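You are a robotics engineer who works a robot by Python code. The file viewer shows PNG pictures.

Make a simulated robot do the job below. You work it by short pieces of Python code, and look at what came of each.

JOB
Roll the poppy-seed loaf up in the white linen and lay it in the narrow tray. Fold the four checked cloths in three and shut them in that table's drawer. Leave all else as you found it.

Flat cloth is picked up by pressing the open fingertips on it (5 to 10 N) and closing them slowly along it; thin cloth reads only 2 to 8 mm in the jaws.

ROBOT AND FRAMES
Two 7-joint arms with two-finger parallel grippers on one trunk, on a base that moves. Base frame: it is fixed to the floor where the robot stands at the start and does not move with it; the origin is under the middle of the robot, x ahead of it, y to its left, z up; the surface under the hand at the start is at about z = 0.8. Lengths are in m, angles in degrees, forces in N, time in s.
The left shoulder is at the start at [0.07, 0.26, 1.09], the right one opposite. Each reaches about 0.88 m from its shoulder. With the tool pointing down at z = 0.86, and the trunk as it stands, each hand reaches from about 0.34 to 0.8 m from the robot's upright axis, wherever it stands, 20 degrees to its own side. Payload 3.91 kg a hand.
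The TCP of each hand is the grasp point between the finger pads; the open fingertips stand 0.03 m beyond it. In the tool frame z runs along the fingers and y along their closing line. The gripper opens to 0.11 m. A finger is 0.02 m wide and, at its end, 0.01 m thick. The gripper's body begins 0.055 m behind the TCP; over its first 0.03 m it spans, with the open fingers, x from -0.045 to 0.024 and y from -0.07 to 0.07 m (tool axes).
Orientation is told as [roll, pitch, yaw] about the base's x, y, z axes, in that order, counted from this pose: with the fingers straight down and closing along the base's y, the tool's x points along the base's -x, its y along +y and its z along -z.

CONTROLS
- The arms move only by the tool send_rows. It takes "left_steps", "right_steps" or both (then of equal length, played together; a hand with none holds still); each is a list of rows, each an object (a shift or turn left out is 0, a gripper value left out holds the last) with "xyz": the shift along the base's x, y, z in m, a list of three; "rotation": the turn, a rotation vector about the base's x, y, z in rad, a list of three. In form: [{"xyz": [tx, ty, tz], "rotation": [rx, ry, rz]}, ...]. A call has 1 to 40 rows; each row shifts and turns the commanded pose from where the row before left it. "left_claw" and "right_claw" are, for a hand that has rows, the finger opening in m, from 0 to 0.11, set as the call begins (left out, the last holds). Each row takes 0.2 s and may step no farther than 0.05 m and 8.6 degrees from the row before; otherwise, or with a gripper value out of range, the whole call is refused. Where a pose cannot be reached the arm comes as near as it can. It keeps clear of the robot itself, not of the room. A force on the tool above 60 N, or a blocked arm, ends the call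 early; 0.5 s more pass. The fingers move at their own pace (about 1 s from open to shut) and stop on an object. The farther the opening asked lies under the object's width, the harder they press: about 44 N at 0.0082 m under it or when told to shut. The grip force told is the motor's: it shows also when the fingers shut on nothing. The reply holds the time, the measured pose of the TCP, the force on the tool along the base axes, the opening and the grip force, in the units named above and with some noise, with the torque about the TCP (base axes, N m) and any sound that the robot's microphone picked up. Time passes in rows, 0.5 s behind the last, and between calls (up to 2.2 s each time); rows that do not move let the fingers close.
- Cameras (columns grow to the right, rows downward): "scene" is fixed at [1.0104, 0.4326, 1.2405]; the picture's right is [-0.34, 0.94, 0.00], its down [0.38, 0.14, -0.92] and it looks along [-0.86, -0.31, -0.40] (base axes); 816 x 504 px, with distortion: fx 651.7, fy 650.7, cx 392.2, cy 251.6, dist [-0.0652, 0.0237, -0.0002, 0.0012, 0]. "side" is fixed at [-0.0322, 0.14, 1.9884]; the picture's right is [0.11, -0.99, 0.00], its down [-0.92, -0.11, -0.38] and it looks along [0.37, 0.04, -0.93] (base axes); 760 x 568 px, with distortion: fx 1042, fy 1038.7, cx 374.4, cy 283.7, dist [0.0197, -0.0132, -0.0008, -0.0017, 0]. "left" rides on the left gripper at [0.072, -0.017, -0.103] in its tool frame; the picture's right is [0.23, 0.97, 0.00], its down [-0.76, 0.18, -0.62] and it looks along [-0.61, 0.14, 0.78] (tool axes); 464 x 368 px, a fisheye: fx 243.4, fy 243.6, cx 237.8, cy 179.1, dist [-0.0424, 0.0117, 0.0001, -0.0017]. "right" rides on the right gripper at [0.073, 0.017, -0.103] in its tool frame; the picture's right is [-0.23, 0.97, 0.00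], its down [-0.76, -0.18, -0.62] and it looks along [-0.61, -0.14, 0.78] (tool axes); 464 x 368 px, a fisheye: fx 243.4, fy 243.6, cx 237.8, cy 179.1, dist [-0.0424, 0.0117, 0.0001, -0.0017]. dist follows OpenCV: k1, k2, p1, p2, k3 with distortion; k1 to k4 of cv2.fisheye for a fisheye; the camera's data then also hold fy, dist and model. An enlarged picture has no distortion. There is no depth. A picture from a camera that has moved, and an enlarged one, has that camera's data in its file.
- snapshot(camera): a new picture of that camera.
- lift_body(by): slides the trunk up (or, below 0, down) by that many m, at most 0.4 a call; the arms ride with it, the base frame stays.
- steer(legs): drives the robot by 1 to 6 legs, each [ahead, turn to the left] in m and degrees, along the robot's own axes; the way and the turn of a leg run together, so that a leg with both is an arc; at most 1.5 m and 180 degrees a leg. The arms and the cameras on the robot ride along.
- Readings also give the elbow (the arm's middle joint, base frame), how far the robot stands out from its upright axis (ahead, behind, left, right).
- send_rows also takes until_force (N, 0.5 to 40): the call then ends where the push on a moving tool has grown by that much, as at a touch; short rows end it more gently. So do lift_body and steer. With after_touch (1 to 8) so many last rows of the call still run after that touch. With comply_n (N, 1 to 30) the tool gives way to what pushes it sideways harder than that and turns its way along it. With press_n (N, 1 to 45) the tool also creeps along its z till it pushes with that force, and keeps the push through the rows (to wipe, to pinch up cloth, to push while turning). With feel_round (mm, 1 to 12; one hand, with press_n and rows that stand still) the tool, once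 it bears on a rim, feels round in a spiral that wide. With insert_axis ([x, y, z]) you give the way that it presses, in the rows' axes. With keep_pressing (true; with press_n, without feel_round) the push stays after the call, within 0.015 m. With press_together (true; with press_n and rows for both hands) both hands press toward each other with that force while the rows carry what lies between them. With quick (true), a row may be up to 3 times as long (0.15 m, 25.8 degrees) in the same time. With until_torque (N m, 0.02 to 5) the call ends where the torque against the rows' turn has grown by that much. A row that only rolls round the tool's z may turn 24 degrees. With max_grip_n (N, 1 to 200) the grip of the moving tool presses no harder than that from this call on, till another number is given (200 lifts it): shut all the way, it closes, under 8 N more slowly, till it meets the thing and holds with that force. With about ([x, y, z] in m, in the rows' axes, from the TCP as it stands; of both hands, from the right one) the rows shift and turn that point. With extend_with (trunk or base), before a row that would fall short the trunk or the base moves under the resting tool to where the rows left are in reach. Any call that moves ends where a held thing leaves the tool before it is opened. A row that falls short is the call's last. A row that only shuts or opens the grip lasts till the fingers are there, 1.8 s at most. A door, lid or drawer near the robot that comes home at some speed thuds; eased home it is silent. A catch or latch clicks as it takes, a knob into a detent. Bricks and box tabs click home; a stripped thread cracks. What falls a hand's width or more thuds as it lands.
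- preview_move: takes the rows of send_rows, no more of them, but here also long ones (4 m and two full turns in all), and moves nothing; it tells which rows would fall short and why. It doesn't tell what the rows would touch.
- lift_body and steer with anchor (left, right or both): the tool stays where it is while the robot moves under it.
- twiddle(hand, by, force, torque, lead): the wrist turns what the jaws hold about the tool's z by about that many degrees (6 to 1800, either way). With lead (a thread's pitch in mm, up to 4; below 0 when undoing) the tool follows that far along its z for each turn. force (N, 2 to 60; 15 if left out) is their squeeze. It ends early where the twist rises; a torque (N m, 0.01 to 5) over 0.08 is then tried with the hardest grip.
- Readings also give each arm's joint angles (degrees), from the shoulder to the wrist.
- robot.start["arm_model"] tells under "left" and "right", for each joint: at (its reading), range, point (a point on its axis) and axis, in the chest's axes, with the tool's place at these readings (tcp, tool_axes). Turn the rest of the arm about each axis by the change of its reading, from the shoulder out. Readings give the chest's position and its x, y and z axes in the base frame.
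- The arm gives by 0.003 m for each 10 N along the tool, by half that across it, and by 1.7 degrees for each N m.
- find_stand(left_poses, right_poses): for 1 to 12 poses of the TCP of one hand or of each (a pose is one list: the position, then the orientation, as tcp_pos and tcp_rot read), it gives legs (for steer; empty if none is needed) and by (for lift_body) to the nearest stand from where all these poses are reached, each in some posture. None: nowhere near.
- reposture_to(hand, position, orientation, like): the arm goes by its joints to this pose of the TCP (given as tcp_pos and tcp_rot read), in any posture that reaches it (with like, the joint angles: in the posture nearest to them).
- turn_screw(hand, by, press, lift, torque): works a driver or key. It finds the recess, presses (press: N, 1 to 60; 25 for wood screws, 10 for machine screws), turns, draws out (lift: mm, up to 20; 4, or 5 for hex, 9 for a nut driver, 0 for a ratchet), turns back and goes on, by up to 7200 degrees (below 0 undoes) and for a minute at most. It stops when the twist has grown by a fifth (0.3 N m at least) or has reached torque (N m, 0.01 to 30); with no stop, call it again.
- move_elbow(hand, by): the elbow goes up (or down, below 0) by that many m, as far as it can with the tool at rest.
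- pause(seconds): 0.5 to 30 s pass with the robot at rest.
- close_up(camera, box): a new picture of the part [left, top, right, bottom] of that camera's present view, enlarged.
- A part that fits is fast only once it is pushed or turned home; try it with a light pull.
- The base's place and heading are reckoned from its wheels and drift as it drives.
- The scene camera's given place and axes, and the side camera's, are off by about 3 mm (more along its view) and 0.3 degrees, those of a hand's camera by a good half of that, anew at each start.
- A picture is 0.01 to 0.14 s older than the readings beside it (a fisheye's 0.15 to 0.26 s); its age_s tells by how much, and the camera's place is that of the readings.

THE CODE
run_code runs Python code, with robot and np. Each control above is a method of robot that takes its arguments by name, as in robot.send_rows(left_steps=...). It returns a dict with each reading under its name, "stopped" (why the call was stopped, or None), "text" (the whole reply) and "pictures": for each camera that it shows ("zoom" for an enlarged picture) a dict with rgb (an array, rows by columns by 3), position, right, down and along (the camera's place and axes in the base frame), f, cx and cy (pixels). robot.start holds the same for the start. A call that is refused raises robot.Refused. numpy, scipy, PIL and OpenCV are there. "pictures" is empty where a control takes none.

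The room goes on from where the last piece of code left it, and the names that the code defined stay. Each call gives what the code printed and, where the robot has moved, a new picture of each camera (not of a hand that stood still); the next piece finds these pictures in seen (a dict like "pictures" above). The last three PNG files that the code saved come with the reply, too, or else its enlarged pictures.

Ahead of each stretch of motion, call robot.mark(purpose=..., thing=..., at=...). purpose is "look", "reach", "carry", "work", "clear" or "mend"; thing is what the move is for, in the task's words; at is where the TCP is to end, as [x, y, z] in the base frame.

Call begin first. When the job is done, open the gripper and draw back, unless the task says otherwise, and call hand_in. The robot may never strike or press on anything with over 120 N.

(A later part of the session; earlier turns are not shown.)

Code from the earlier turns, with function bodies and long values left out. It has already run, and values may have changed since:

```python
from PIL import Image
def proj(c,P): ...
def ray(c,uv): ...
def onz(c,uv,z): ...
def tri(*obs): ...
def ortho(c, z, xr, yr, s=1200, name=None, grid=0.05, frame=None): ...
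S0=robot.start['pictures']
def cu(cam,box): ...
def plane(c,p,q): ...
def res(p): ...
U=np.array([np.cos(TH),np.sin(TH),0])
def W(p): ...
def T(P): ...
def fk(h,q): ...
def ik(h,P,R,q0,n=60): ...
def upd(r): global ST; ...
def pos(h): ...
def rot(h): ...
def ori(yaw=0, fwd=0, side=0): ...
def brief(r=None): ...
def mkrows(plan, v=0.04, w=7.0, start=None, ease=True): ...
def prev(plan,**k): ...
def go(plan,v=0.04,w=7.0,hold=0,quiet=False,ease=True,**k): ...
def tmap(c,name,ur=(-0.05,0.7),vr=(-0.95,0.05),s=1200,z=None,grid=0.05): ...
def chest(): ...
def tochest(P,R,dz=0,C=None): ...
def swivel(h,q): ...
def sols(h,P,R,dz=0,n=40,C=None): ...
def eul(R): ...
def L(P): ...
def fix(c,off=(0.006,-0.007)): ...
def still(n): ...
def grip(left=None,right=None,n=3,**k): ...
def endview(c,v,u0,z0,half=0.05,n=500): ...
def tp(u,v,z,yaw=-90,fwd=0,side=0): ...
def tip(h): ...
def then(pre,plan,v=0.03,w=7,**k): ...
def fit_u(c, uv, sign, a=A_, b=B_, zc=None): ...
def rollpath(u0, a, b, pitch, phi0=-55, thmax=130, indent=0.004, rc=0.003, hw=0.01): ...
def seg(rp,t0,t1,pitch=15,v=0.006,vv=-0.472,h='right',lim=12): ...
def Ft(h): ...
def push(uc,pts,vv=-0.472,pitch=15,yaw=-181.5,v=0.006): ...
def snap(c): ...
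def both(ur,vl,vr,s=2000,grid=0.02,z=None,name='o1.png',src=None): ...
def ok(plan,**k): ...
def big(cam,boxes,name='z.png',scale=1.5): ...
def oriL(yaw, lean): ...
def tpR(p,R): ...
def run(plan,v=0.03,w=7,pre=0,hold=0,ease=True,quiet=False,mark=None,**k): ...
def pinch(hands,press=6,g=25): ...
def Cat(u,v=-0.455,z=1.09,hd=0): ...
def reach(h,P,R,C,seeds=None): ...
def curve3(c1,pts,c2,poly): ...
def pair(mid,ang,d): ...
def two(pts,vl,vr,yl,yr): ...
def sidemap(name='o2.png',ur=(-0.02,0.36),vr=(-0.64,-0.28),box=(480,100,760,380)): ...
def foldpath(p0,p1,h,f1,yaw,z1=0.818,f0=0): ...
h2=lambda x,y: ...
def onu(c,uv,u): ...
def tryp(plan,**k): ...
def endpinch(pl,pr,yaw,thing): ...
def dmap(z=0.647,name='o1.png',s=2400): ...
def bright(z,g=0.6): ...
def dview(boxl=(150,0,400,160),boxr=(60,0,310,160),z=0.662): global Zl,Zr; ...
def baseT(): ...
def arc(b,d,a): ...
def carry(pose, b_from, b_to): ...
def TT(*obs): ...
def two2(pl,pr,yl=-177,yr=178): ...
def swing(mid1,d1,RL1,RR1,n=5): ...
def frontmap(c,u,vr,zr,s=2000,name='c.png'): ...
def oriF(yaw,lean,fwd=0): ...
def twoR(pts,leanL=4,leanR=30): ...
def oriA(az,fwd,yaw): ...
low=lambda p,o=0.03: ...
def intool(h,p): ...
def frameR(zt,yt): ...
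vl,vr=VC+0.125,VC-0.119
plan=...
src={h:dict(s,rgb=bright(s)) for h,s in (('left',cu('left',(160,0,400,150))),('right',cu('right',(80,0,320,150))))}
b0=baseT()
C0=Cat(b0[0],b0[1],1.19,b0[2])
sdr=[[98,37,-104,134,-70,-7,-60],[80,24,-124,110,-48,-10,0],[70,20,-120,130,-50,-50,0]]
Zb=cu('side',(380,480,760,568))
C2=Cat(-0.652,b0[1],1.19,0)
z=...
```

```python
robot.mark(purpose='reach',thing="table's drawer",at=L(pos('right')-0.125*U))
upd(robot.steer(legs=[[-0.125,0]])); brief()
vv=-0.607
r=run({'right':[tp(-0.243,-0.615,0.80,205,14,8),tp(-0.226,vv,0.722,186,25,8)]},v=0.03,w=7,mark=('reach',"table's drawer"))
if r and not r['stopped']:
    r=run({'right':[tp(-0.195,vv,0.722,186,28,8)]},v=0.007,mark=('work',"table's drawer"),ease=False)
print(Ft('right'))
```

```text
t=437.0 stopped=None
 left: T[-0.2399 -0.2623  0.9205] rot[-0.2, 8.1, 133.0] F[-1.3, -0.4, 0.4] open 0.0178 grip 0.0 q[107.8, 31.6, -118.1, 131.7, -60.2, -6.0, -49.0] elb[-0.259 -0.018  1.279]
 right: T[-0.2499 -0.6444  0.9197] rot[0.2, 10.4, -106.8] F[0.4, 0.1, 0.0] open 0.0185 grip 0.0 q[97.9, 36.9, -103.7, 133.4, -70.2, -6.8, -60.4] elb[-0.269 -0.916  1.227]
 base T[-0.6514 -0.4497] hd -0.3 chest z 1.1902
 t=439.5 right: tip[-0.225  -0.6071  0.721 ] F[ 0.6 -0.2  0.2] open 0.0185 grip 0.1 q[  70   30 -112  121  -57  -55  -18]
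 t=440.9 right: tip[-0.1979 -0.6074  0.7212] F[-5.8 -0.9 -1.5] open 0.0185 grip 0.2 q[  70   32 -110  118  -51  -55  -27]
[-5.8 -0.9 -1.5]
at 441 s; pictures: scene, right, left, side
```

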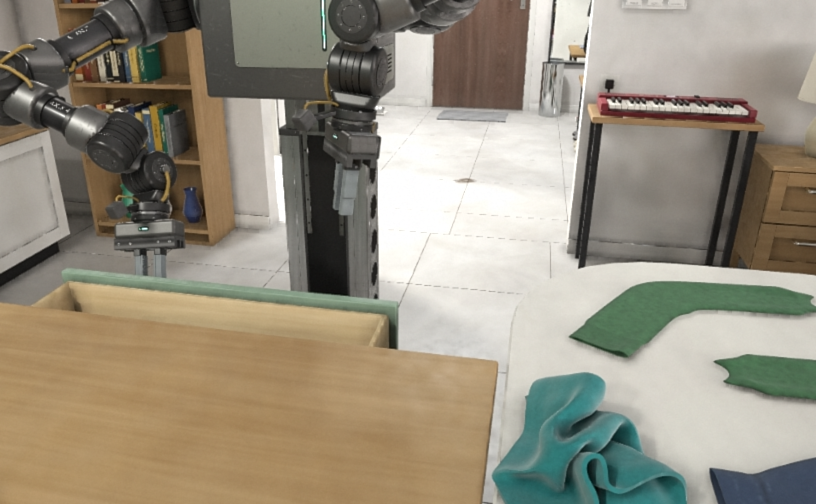

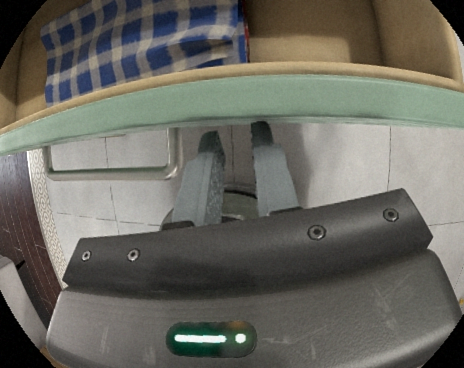

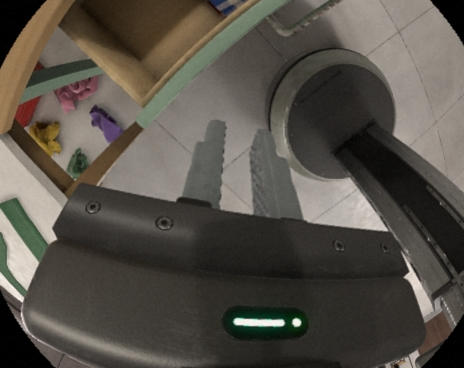

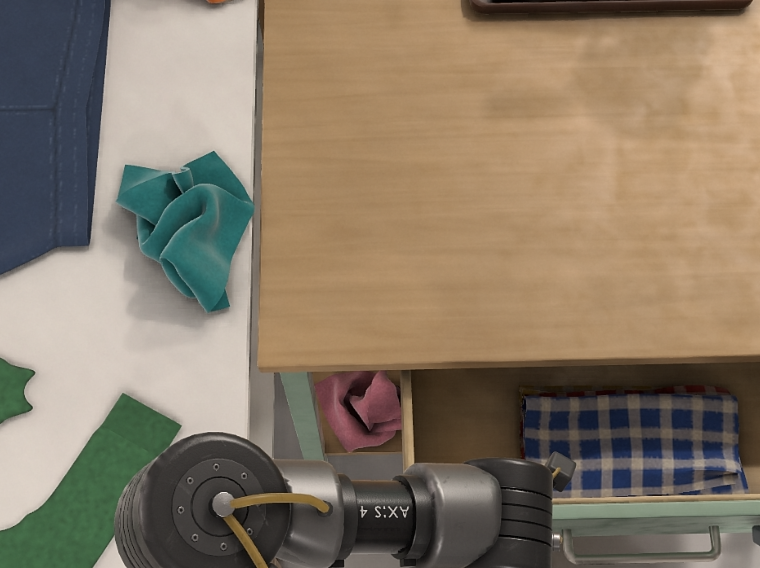

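```python
r=run({'right':[tp(-0.12,vv,0.721,186,38,8),tp(-0.04,vv,0.719,186,48,8),tp(0.005,vv,0.717,186,53,8)]},v=0.014,mark=('work',"table's drawer"))
print(Ft('right'))
if r and not r['stopped']:
    r=run({'right':[tp(0.048,vv,0.717,186,53,8)]},v=0.003,ease=False,until_force=9)
    print(r['text'])
Zr=cu('right',(60,20,420,220)); Image.fromarray(bright(Zr,0.8)).resize((900,900),Image.LANCZOS).save('a.png')
```

```text
t=444.3 right: tip[ 0.0041 -0.6091  0.7169] F[-6.4 -2.6 -2.3] open 0.0187 grip 0.9 q[  70   25 -124   87    5  -49  -71]
[-6.4 -2.6 -2.3]
 t=447.1 right: tip[ 0.031  -0.608   0.7171] F[-3.2 -2.2  0.7] open 0.0187 grip 0.4 q[  70   24 -121   81    1  -46  -69]
  >> heard: click | stopped in row 11 (right hand): the force on the tool changed by as much as was asked; the commanded pose now lies on the row's line, as far along as the tool got
t: 447.1
left_tcp_pos: [0.13, 0.0285, 0.9202]
left_tcp_rot: [-0.1, 8.1, 133.0]
left_wrist_force: [-0.8, 0.0, 0.0]
left_ft_torque: [0.01, -0.11, 0.0]
left_opening: 0.0178
left_grasp_force: 0.1
left_joint angles: [107.6, 31.6, -118.1, 131.6, -60.2, -6.1, -49.1]
left_elbow: [0.076, 0.268, 1.279]
right_tcp_pos: [0.4234, -0.2827, 0.735]
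right_tcp_rot: [0.9, 53.4, -161.7]
right_wrist_force: [-2.9, -2.6, 0.7]
right_ft_torque: [-0.05, 0.05, -0.1]
right_opening: 0.0187
right_grasp_force: 0.4
right_joint angles: [69.7, 23.6, -120.6, 80.8, 0.8, -45.7, -68.8]
right_elbow: [0.194, -0.546, 1.052]
right joints allow a turn about the tool's z of: [290.0, -130.0]
trunk travel left (down, up): [-0.701, 0.239]
robot x, y, heading: [-0.2514, -0.215, 7.8]
stands out: [0.7, 0.28, 0.51, 0.47]
chest position: [-0.256, -0.2179, 1.191]
chest axes: [[0.9905, 0.1372, 0.0005], [-0.1372, 0.9905, 0.0003], [-0.0005, -0.0004, 1.0]]
heard: click
stopped in row 11 (right hand): the force on the tool changed by as much as was asked; the commanded pose now lies on the row's line, as far along as the tool got
at 447 s; pictures: scene, right, side, a.png
```

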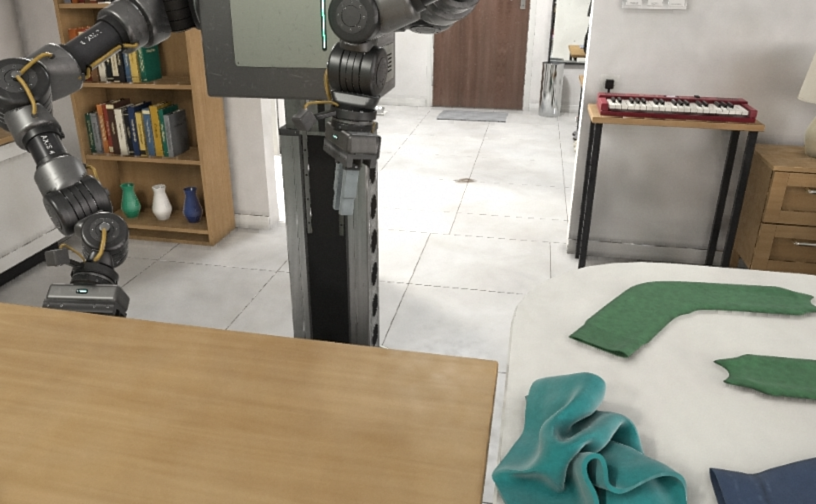

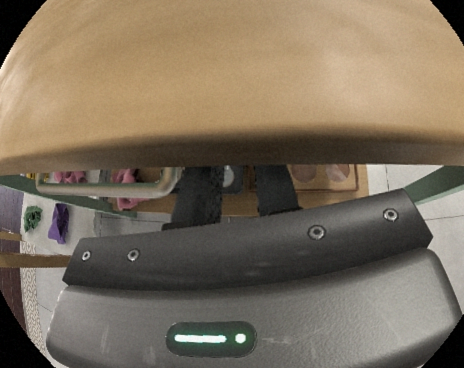

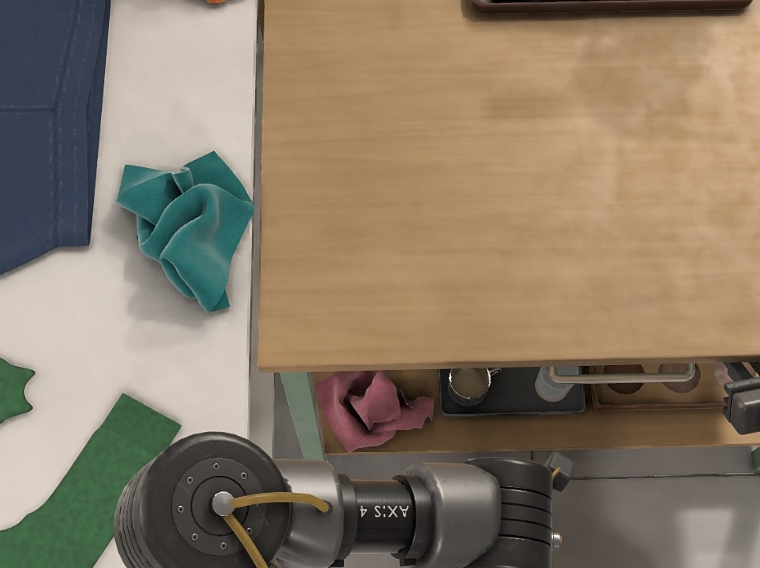

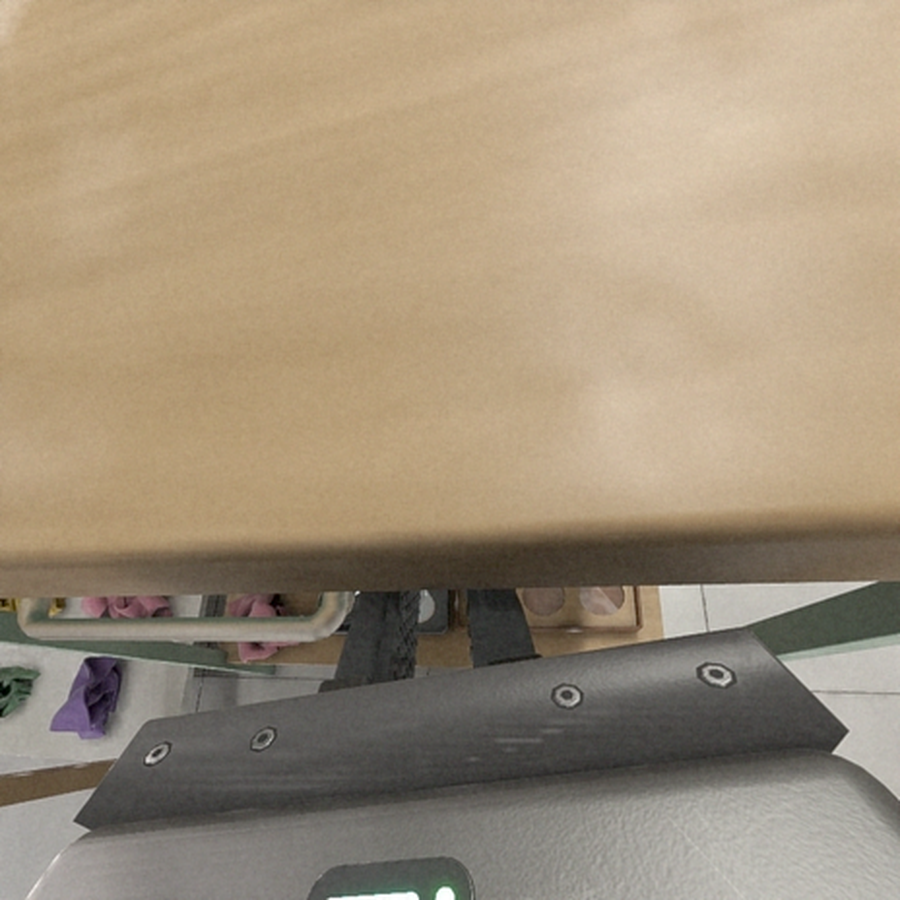

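```python
plan={'right':[tp(-0.05,vv,0.745,186,50,8),tp(-0.10,-0.61,0.86,186,46,6),tp(-0.10,-0.61,1.0,186,48,4)],
      'left':[tpR([-0.225,-0.255,0.90],oriL(-232,9)),tpR([-0.20,-0.24,0.94],oriL(-222,14)),tpR([-0.17,-0.22,0.99],oriL(-210,22))]}
r=run(plan,v=0.035,left_claw=0.08,right_claw=0.06,mark=('clear',"table's drawer"))
a=S0['side']['rgb'][330:450,420:760]; b=snap('side')['rgb'][330:450,420:760]
Image.fromarray(np.vstack([a,b])).resize((1360,960),Image.LANCZOS).save('a.png')
Zr=cu('right',(110,0,330,110)); Image.fromarray(bright(Zr,0.9)).resize((1000,1000),Image.LANCZOS).save('b.png')
c=S0['side']['rgb']; d=snap('side')['rgb']; Image.fromarray(np.hstack([c,d])).save('c.png')
```

```text
t=449.9 right: tip[-0.0992 -0.608   1.0009] F[ 0.8 -0.1 -0.2] open 0.06 grip 0.0 q[ 115   20 -118  133  -72  -42   14]
 t=449.9 left: tip[-0.169  -0.2203  0.9894] F[-1.6 -0.3  0.1] open 0.0802 grip 0.0 q[ 119   45 -114  132  -62   -5  -35]
at 450 s; pictures: scene, right, left, side, a.png, b.png, c.png
```

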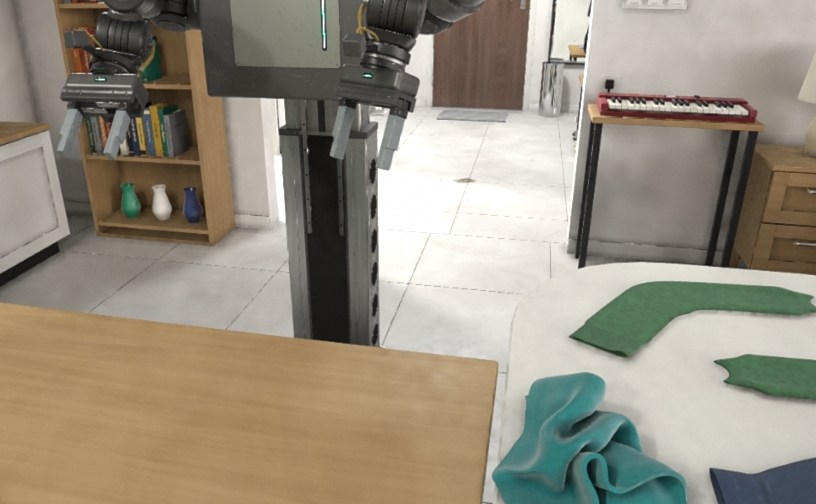

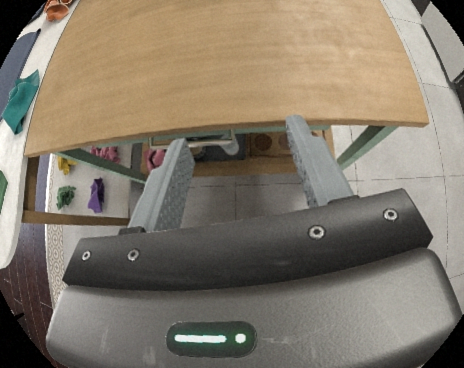

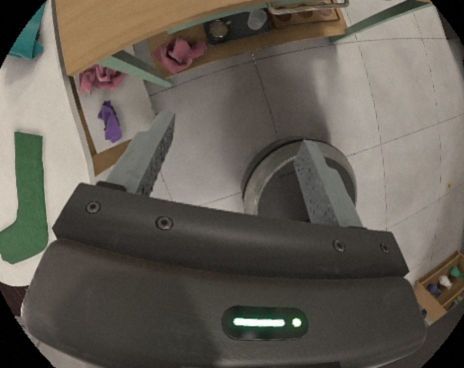

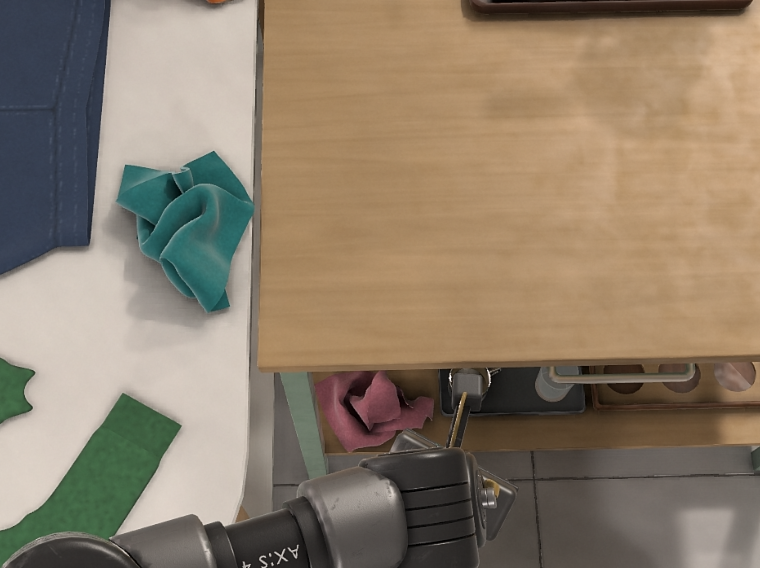

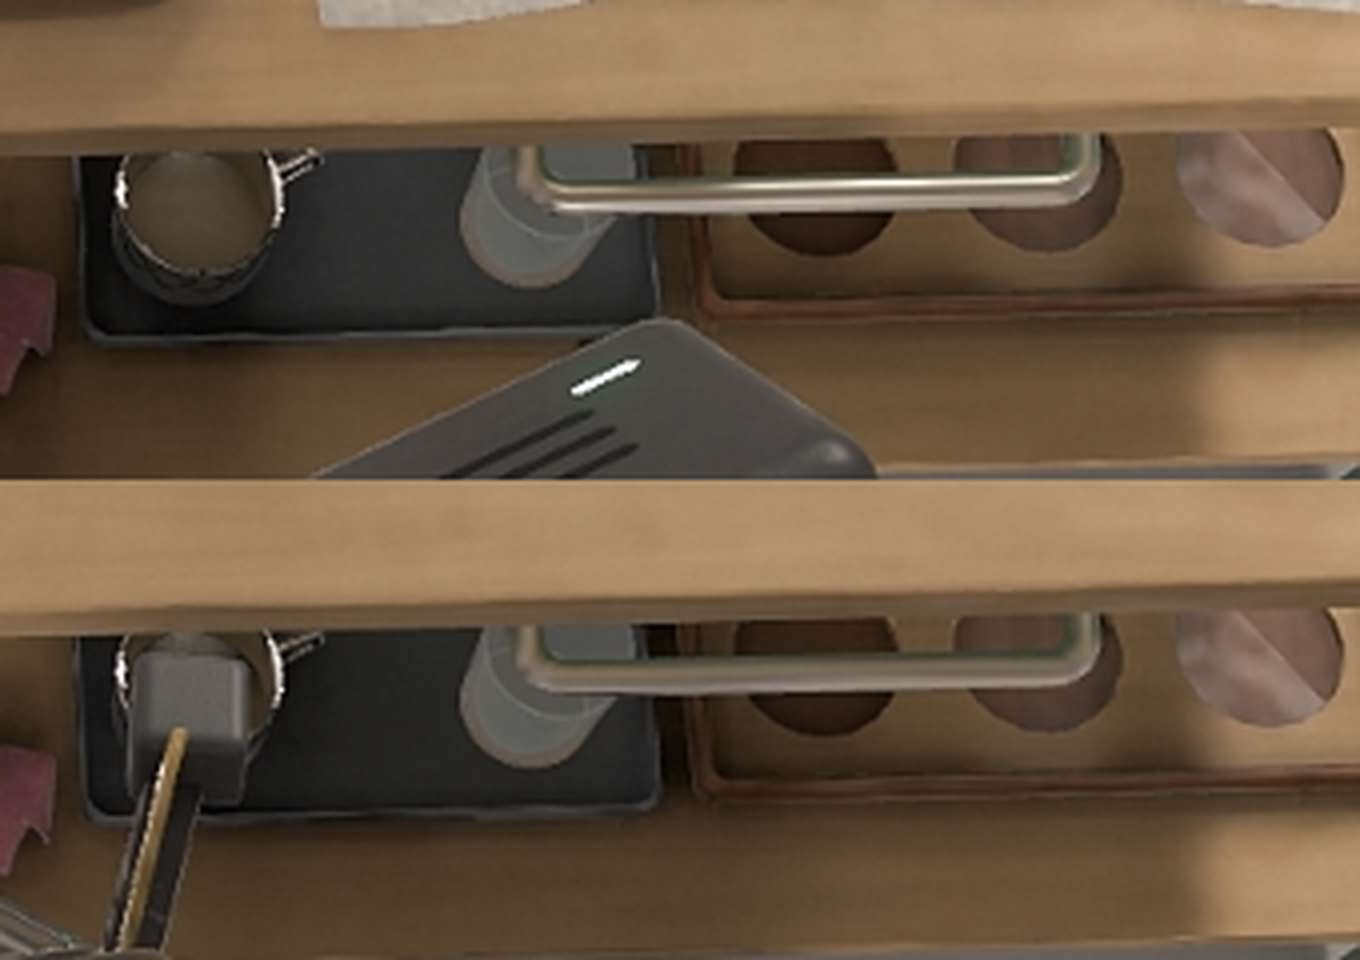

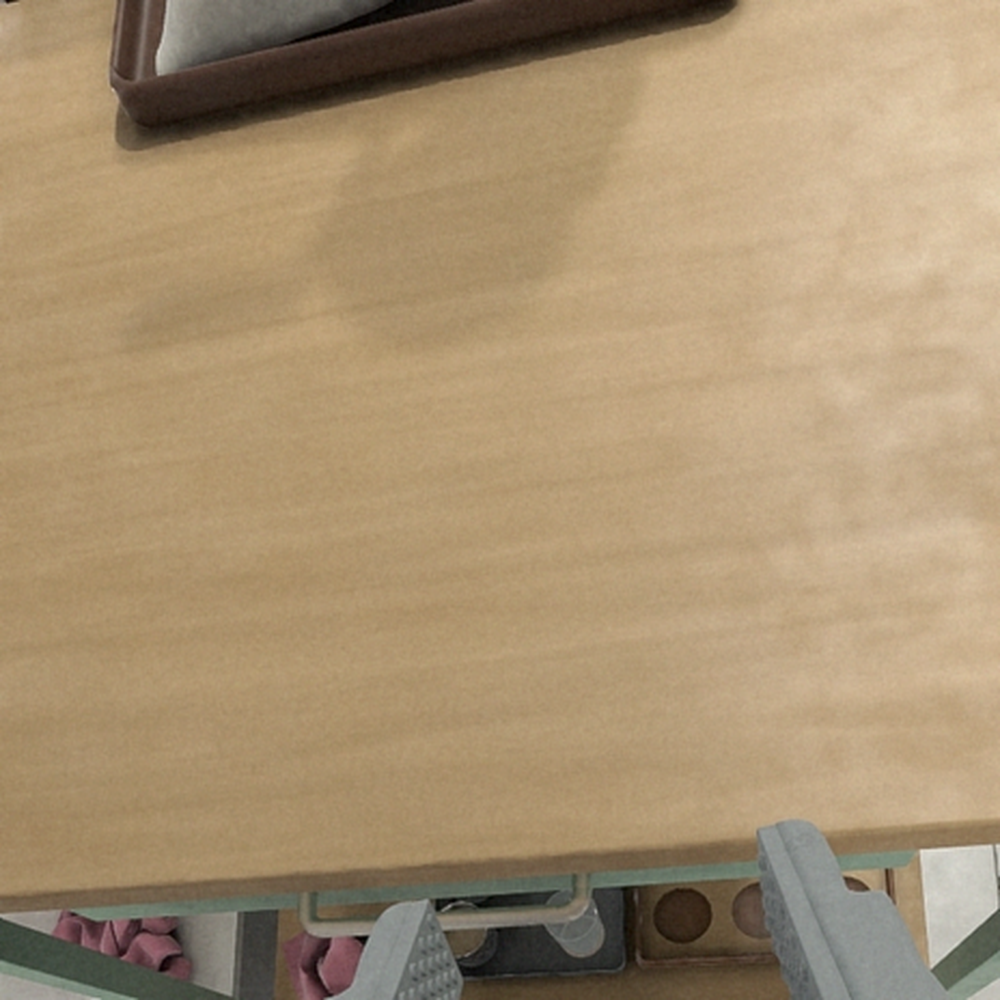

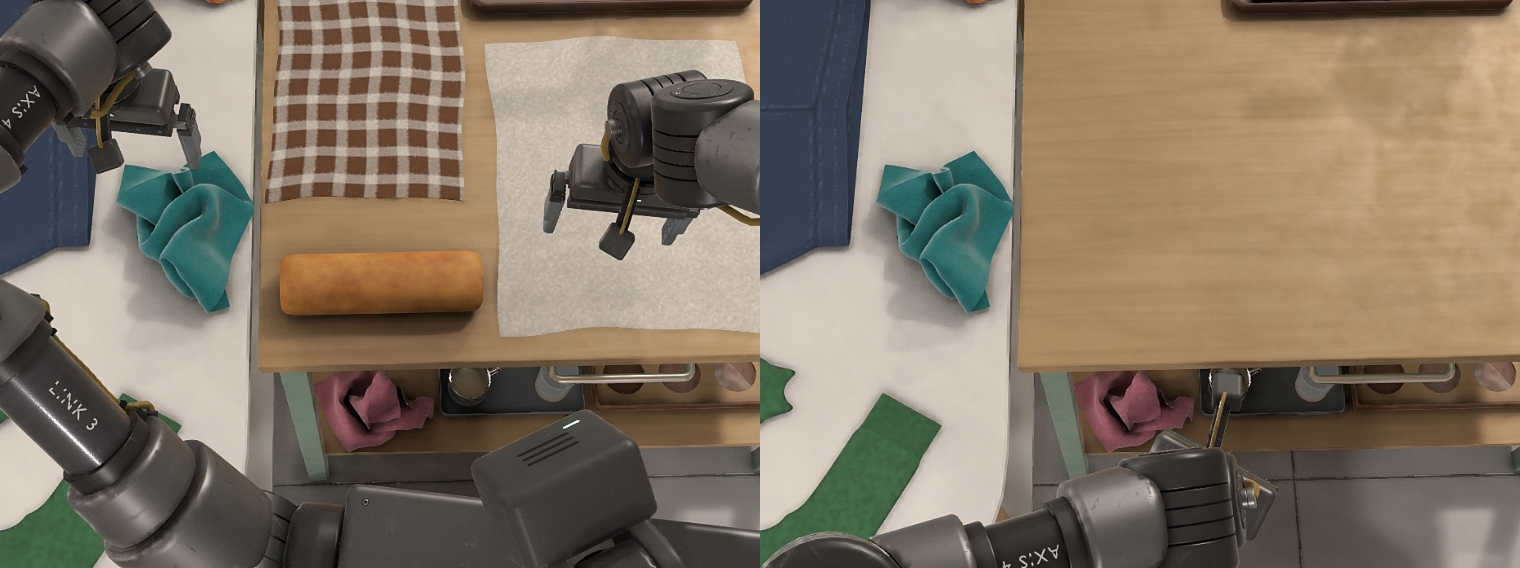

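```python
from PIL import Image
for cam in ["scene","side"]:
    r = robot.snapshot(camera=cam)
    p = r["pictures"]
    k = list(p.keys())[0]
    Image.fromarray(p[k]["rgb"]).save(f"final_{cam}.png")
    print(cam, p[k]["rgb"].shape)
print(r["text"][:1500])
```

```text
scene (504, 816, 3)
side (568, 760, 3)
taken
at 450 s; pictures: final_scene.png, final_side.png
```

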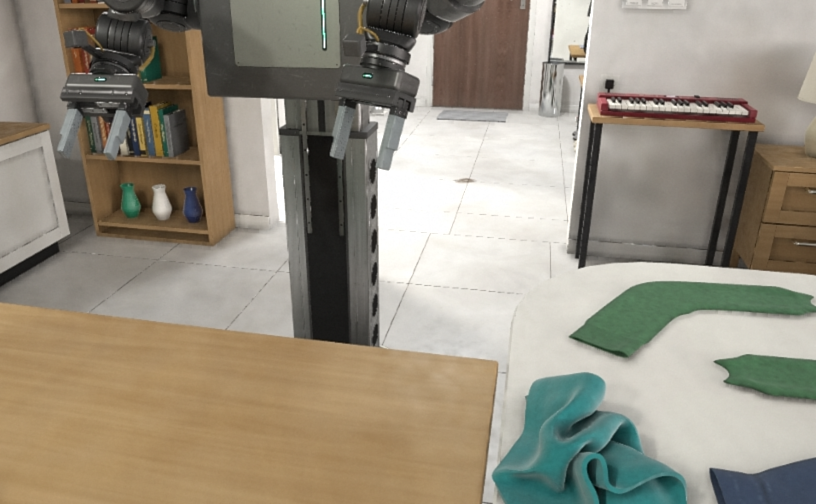

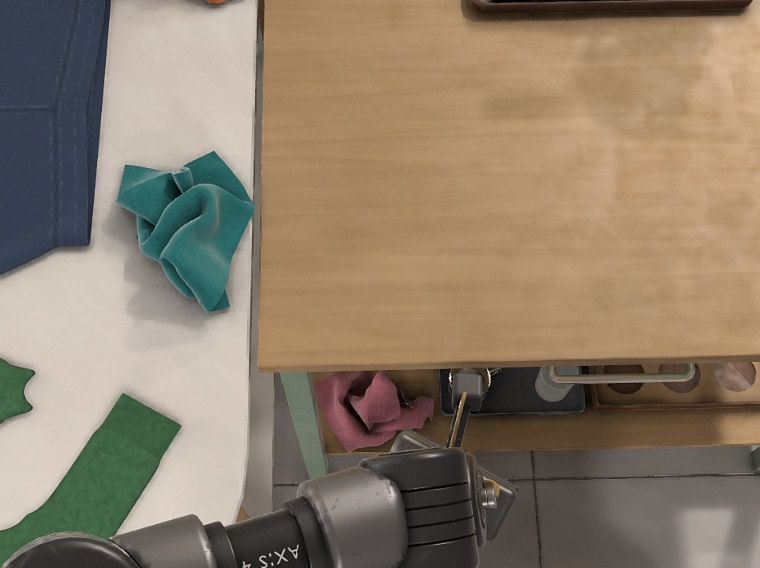

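Request:
hand_in()

```text
Handed in.
```

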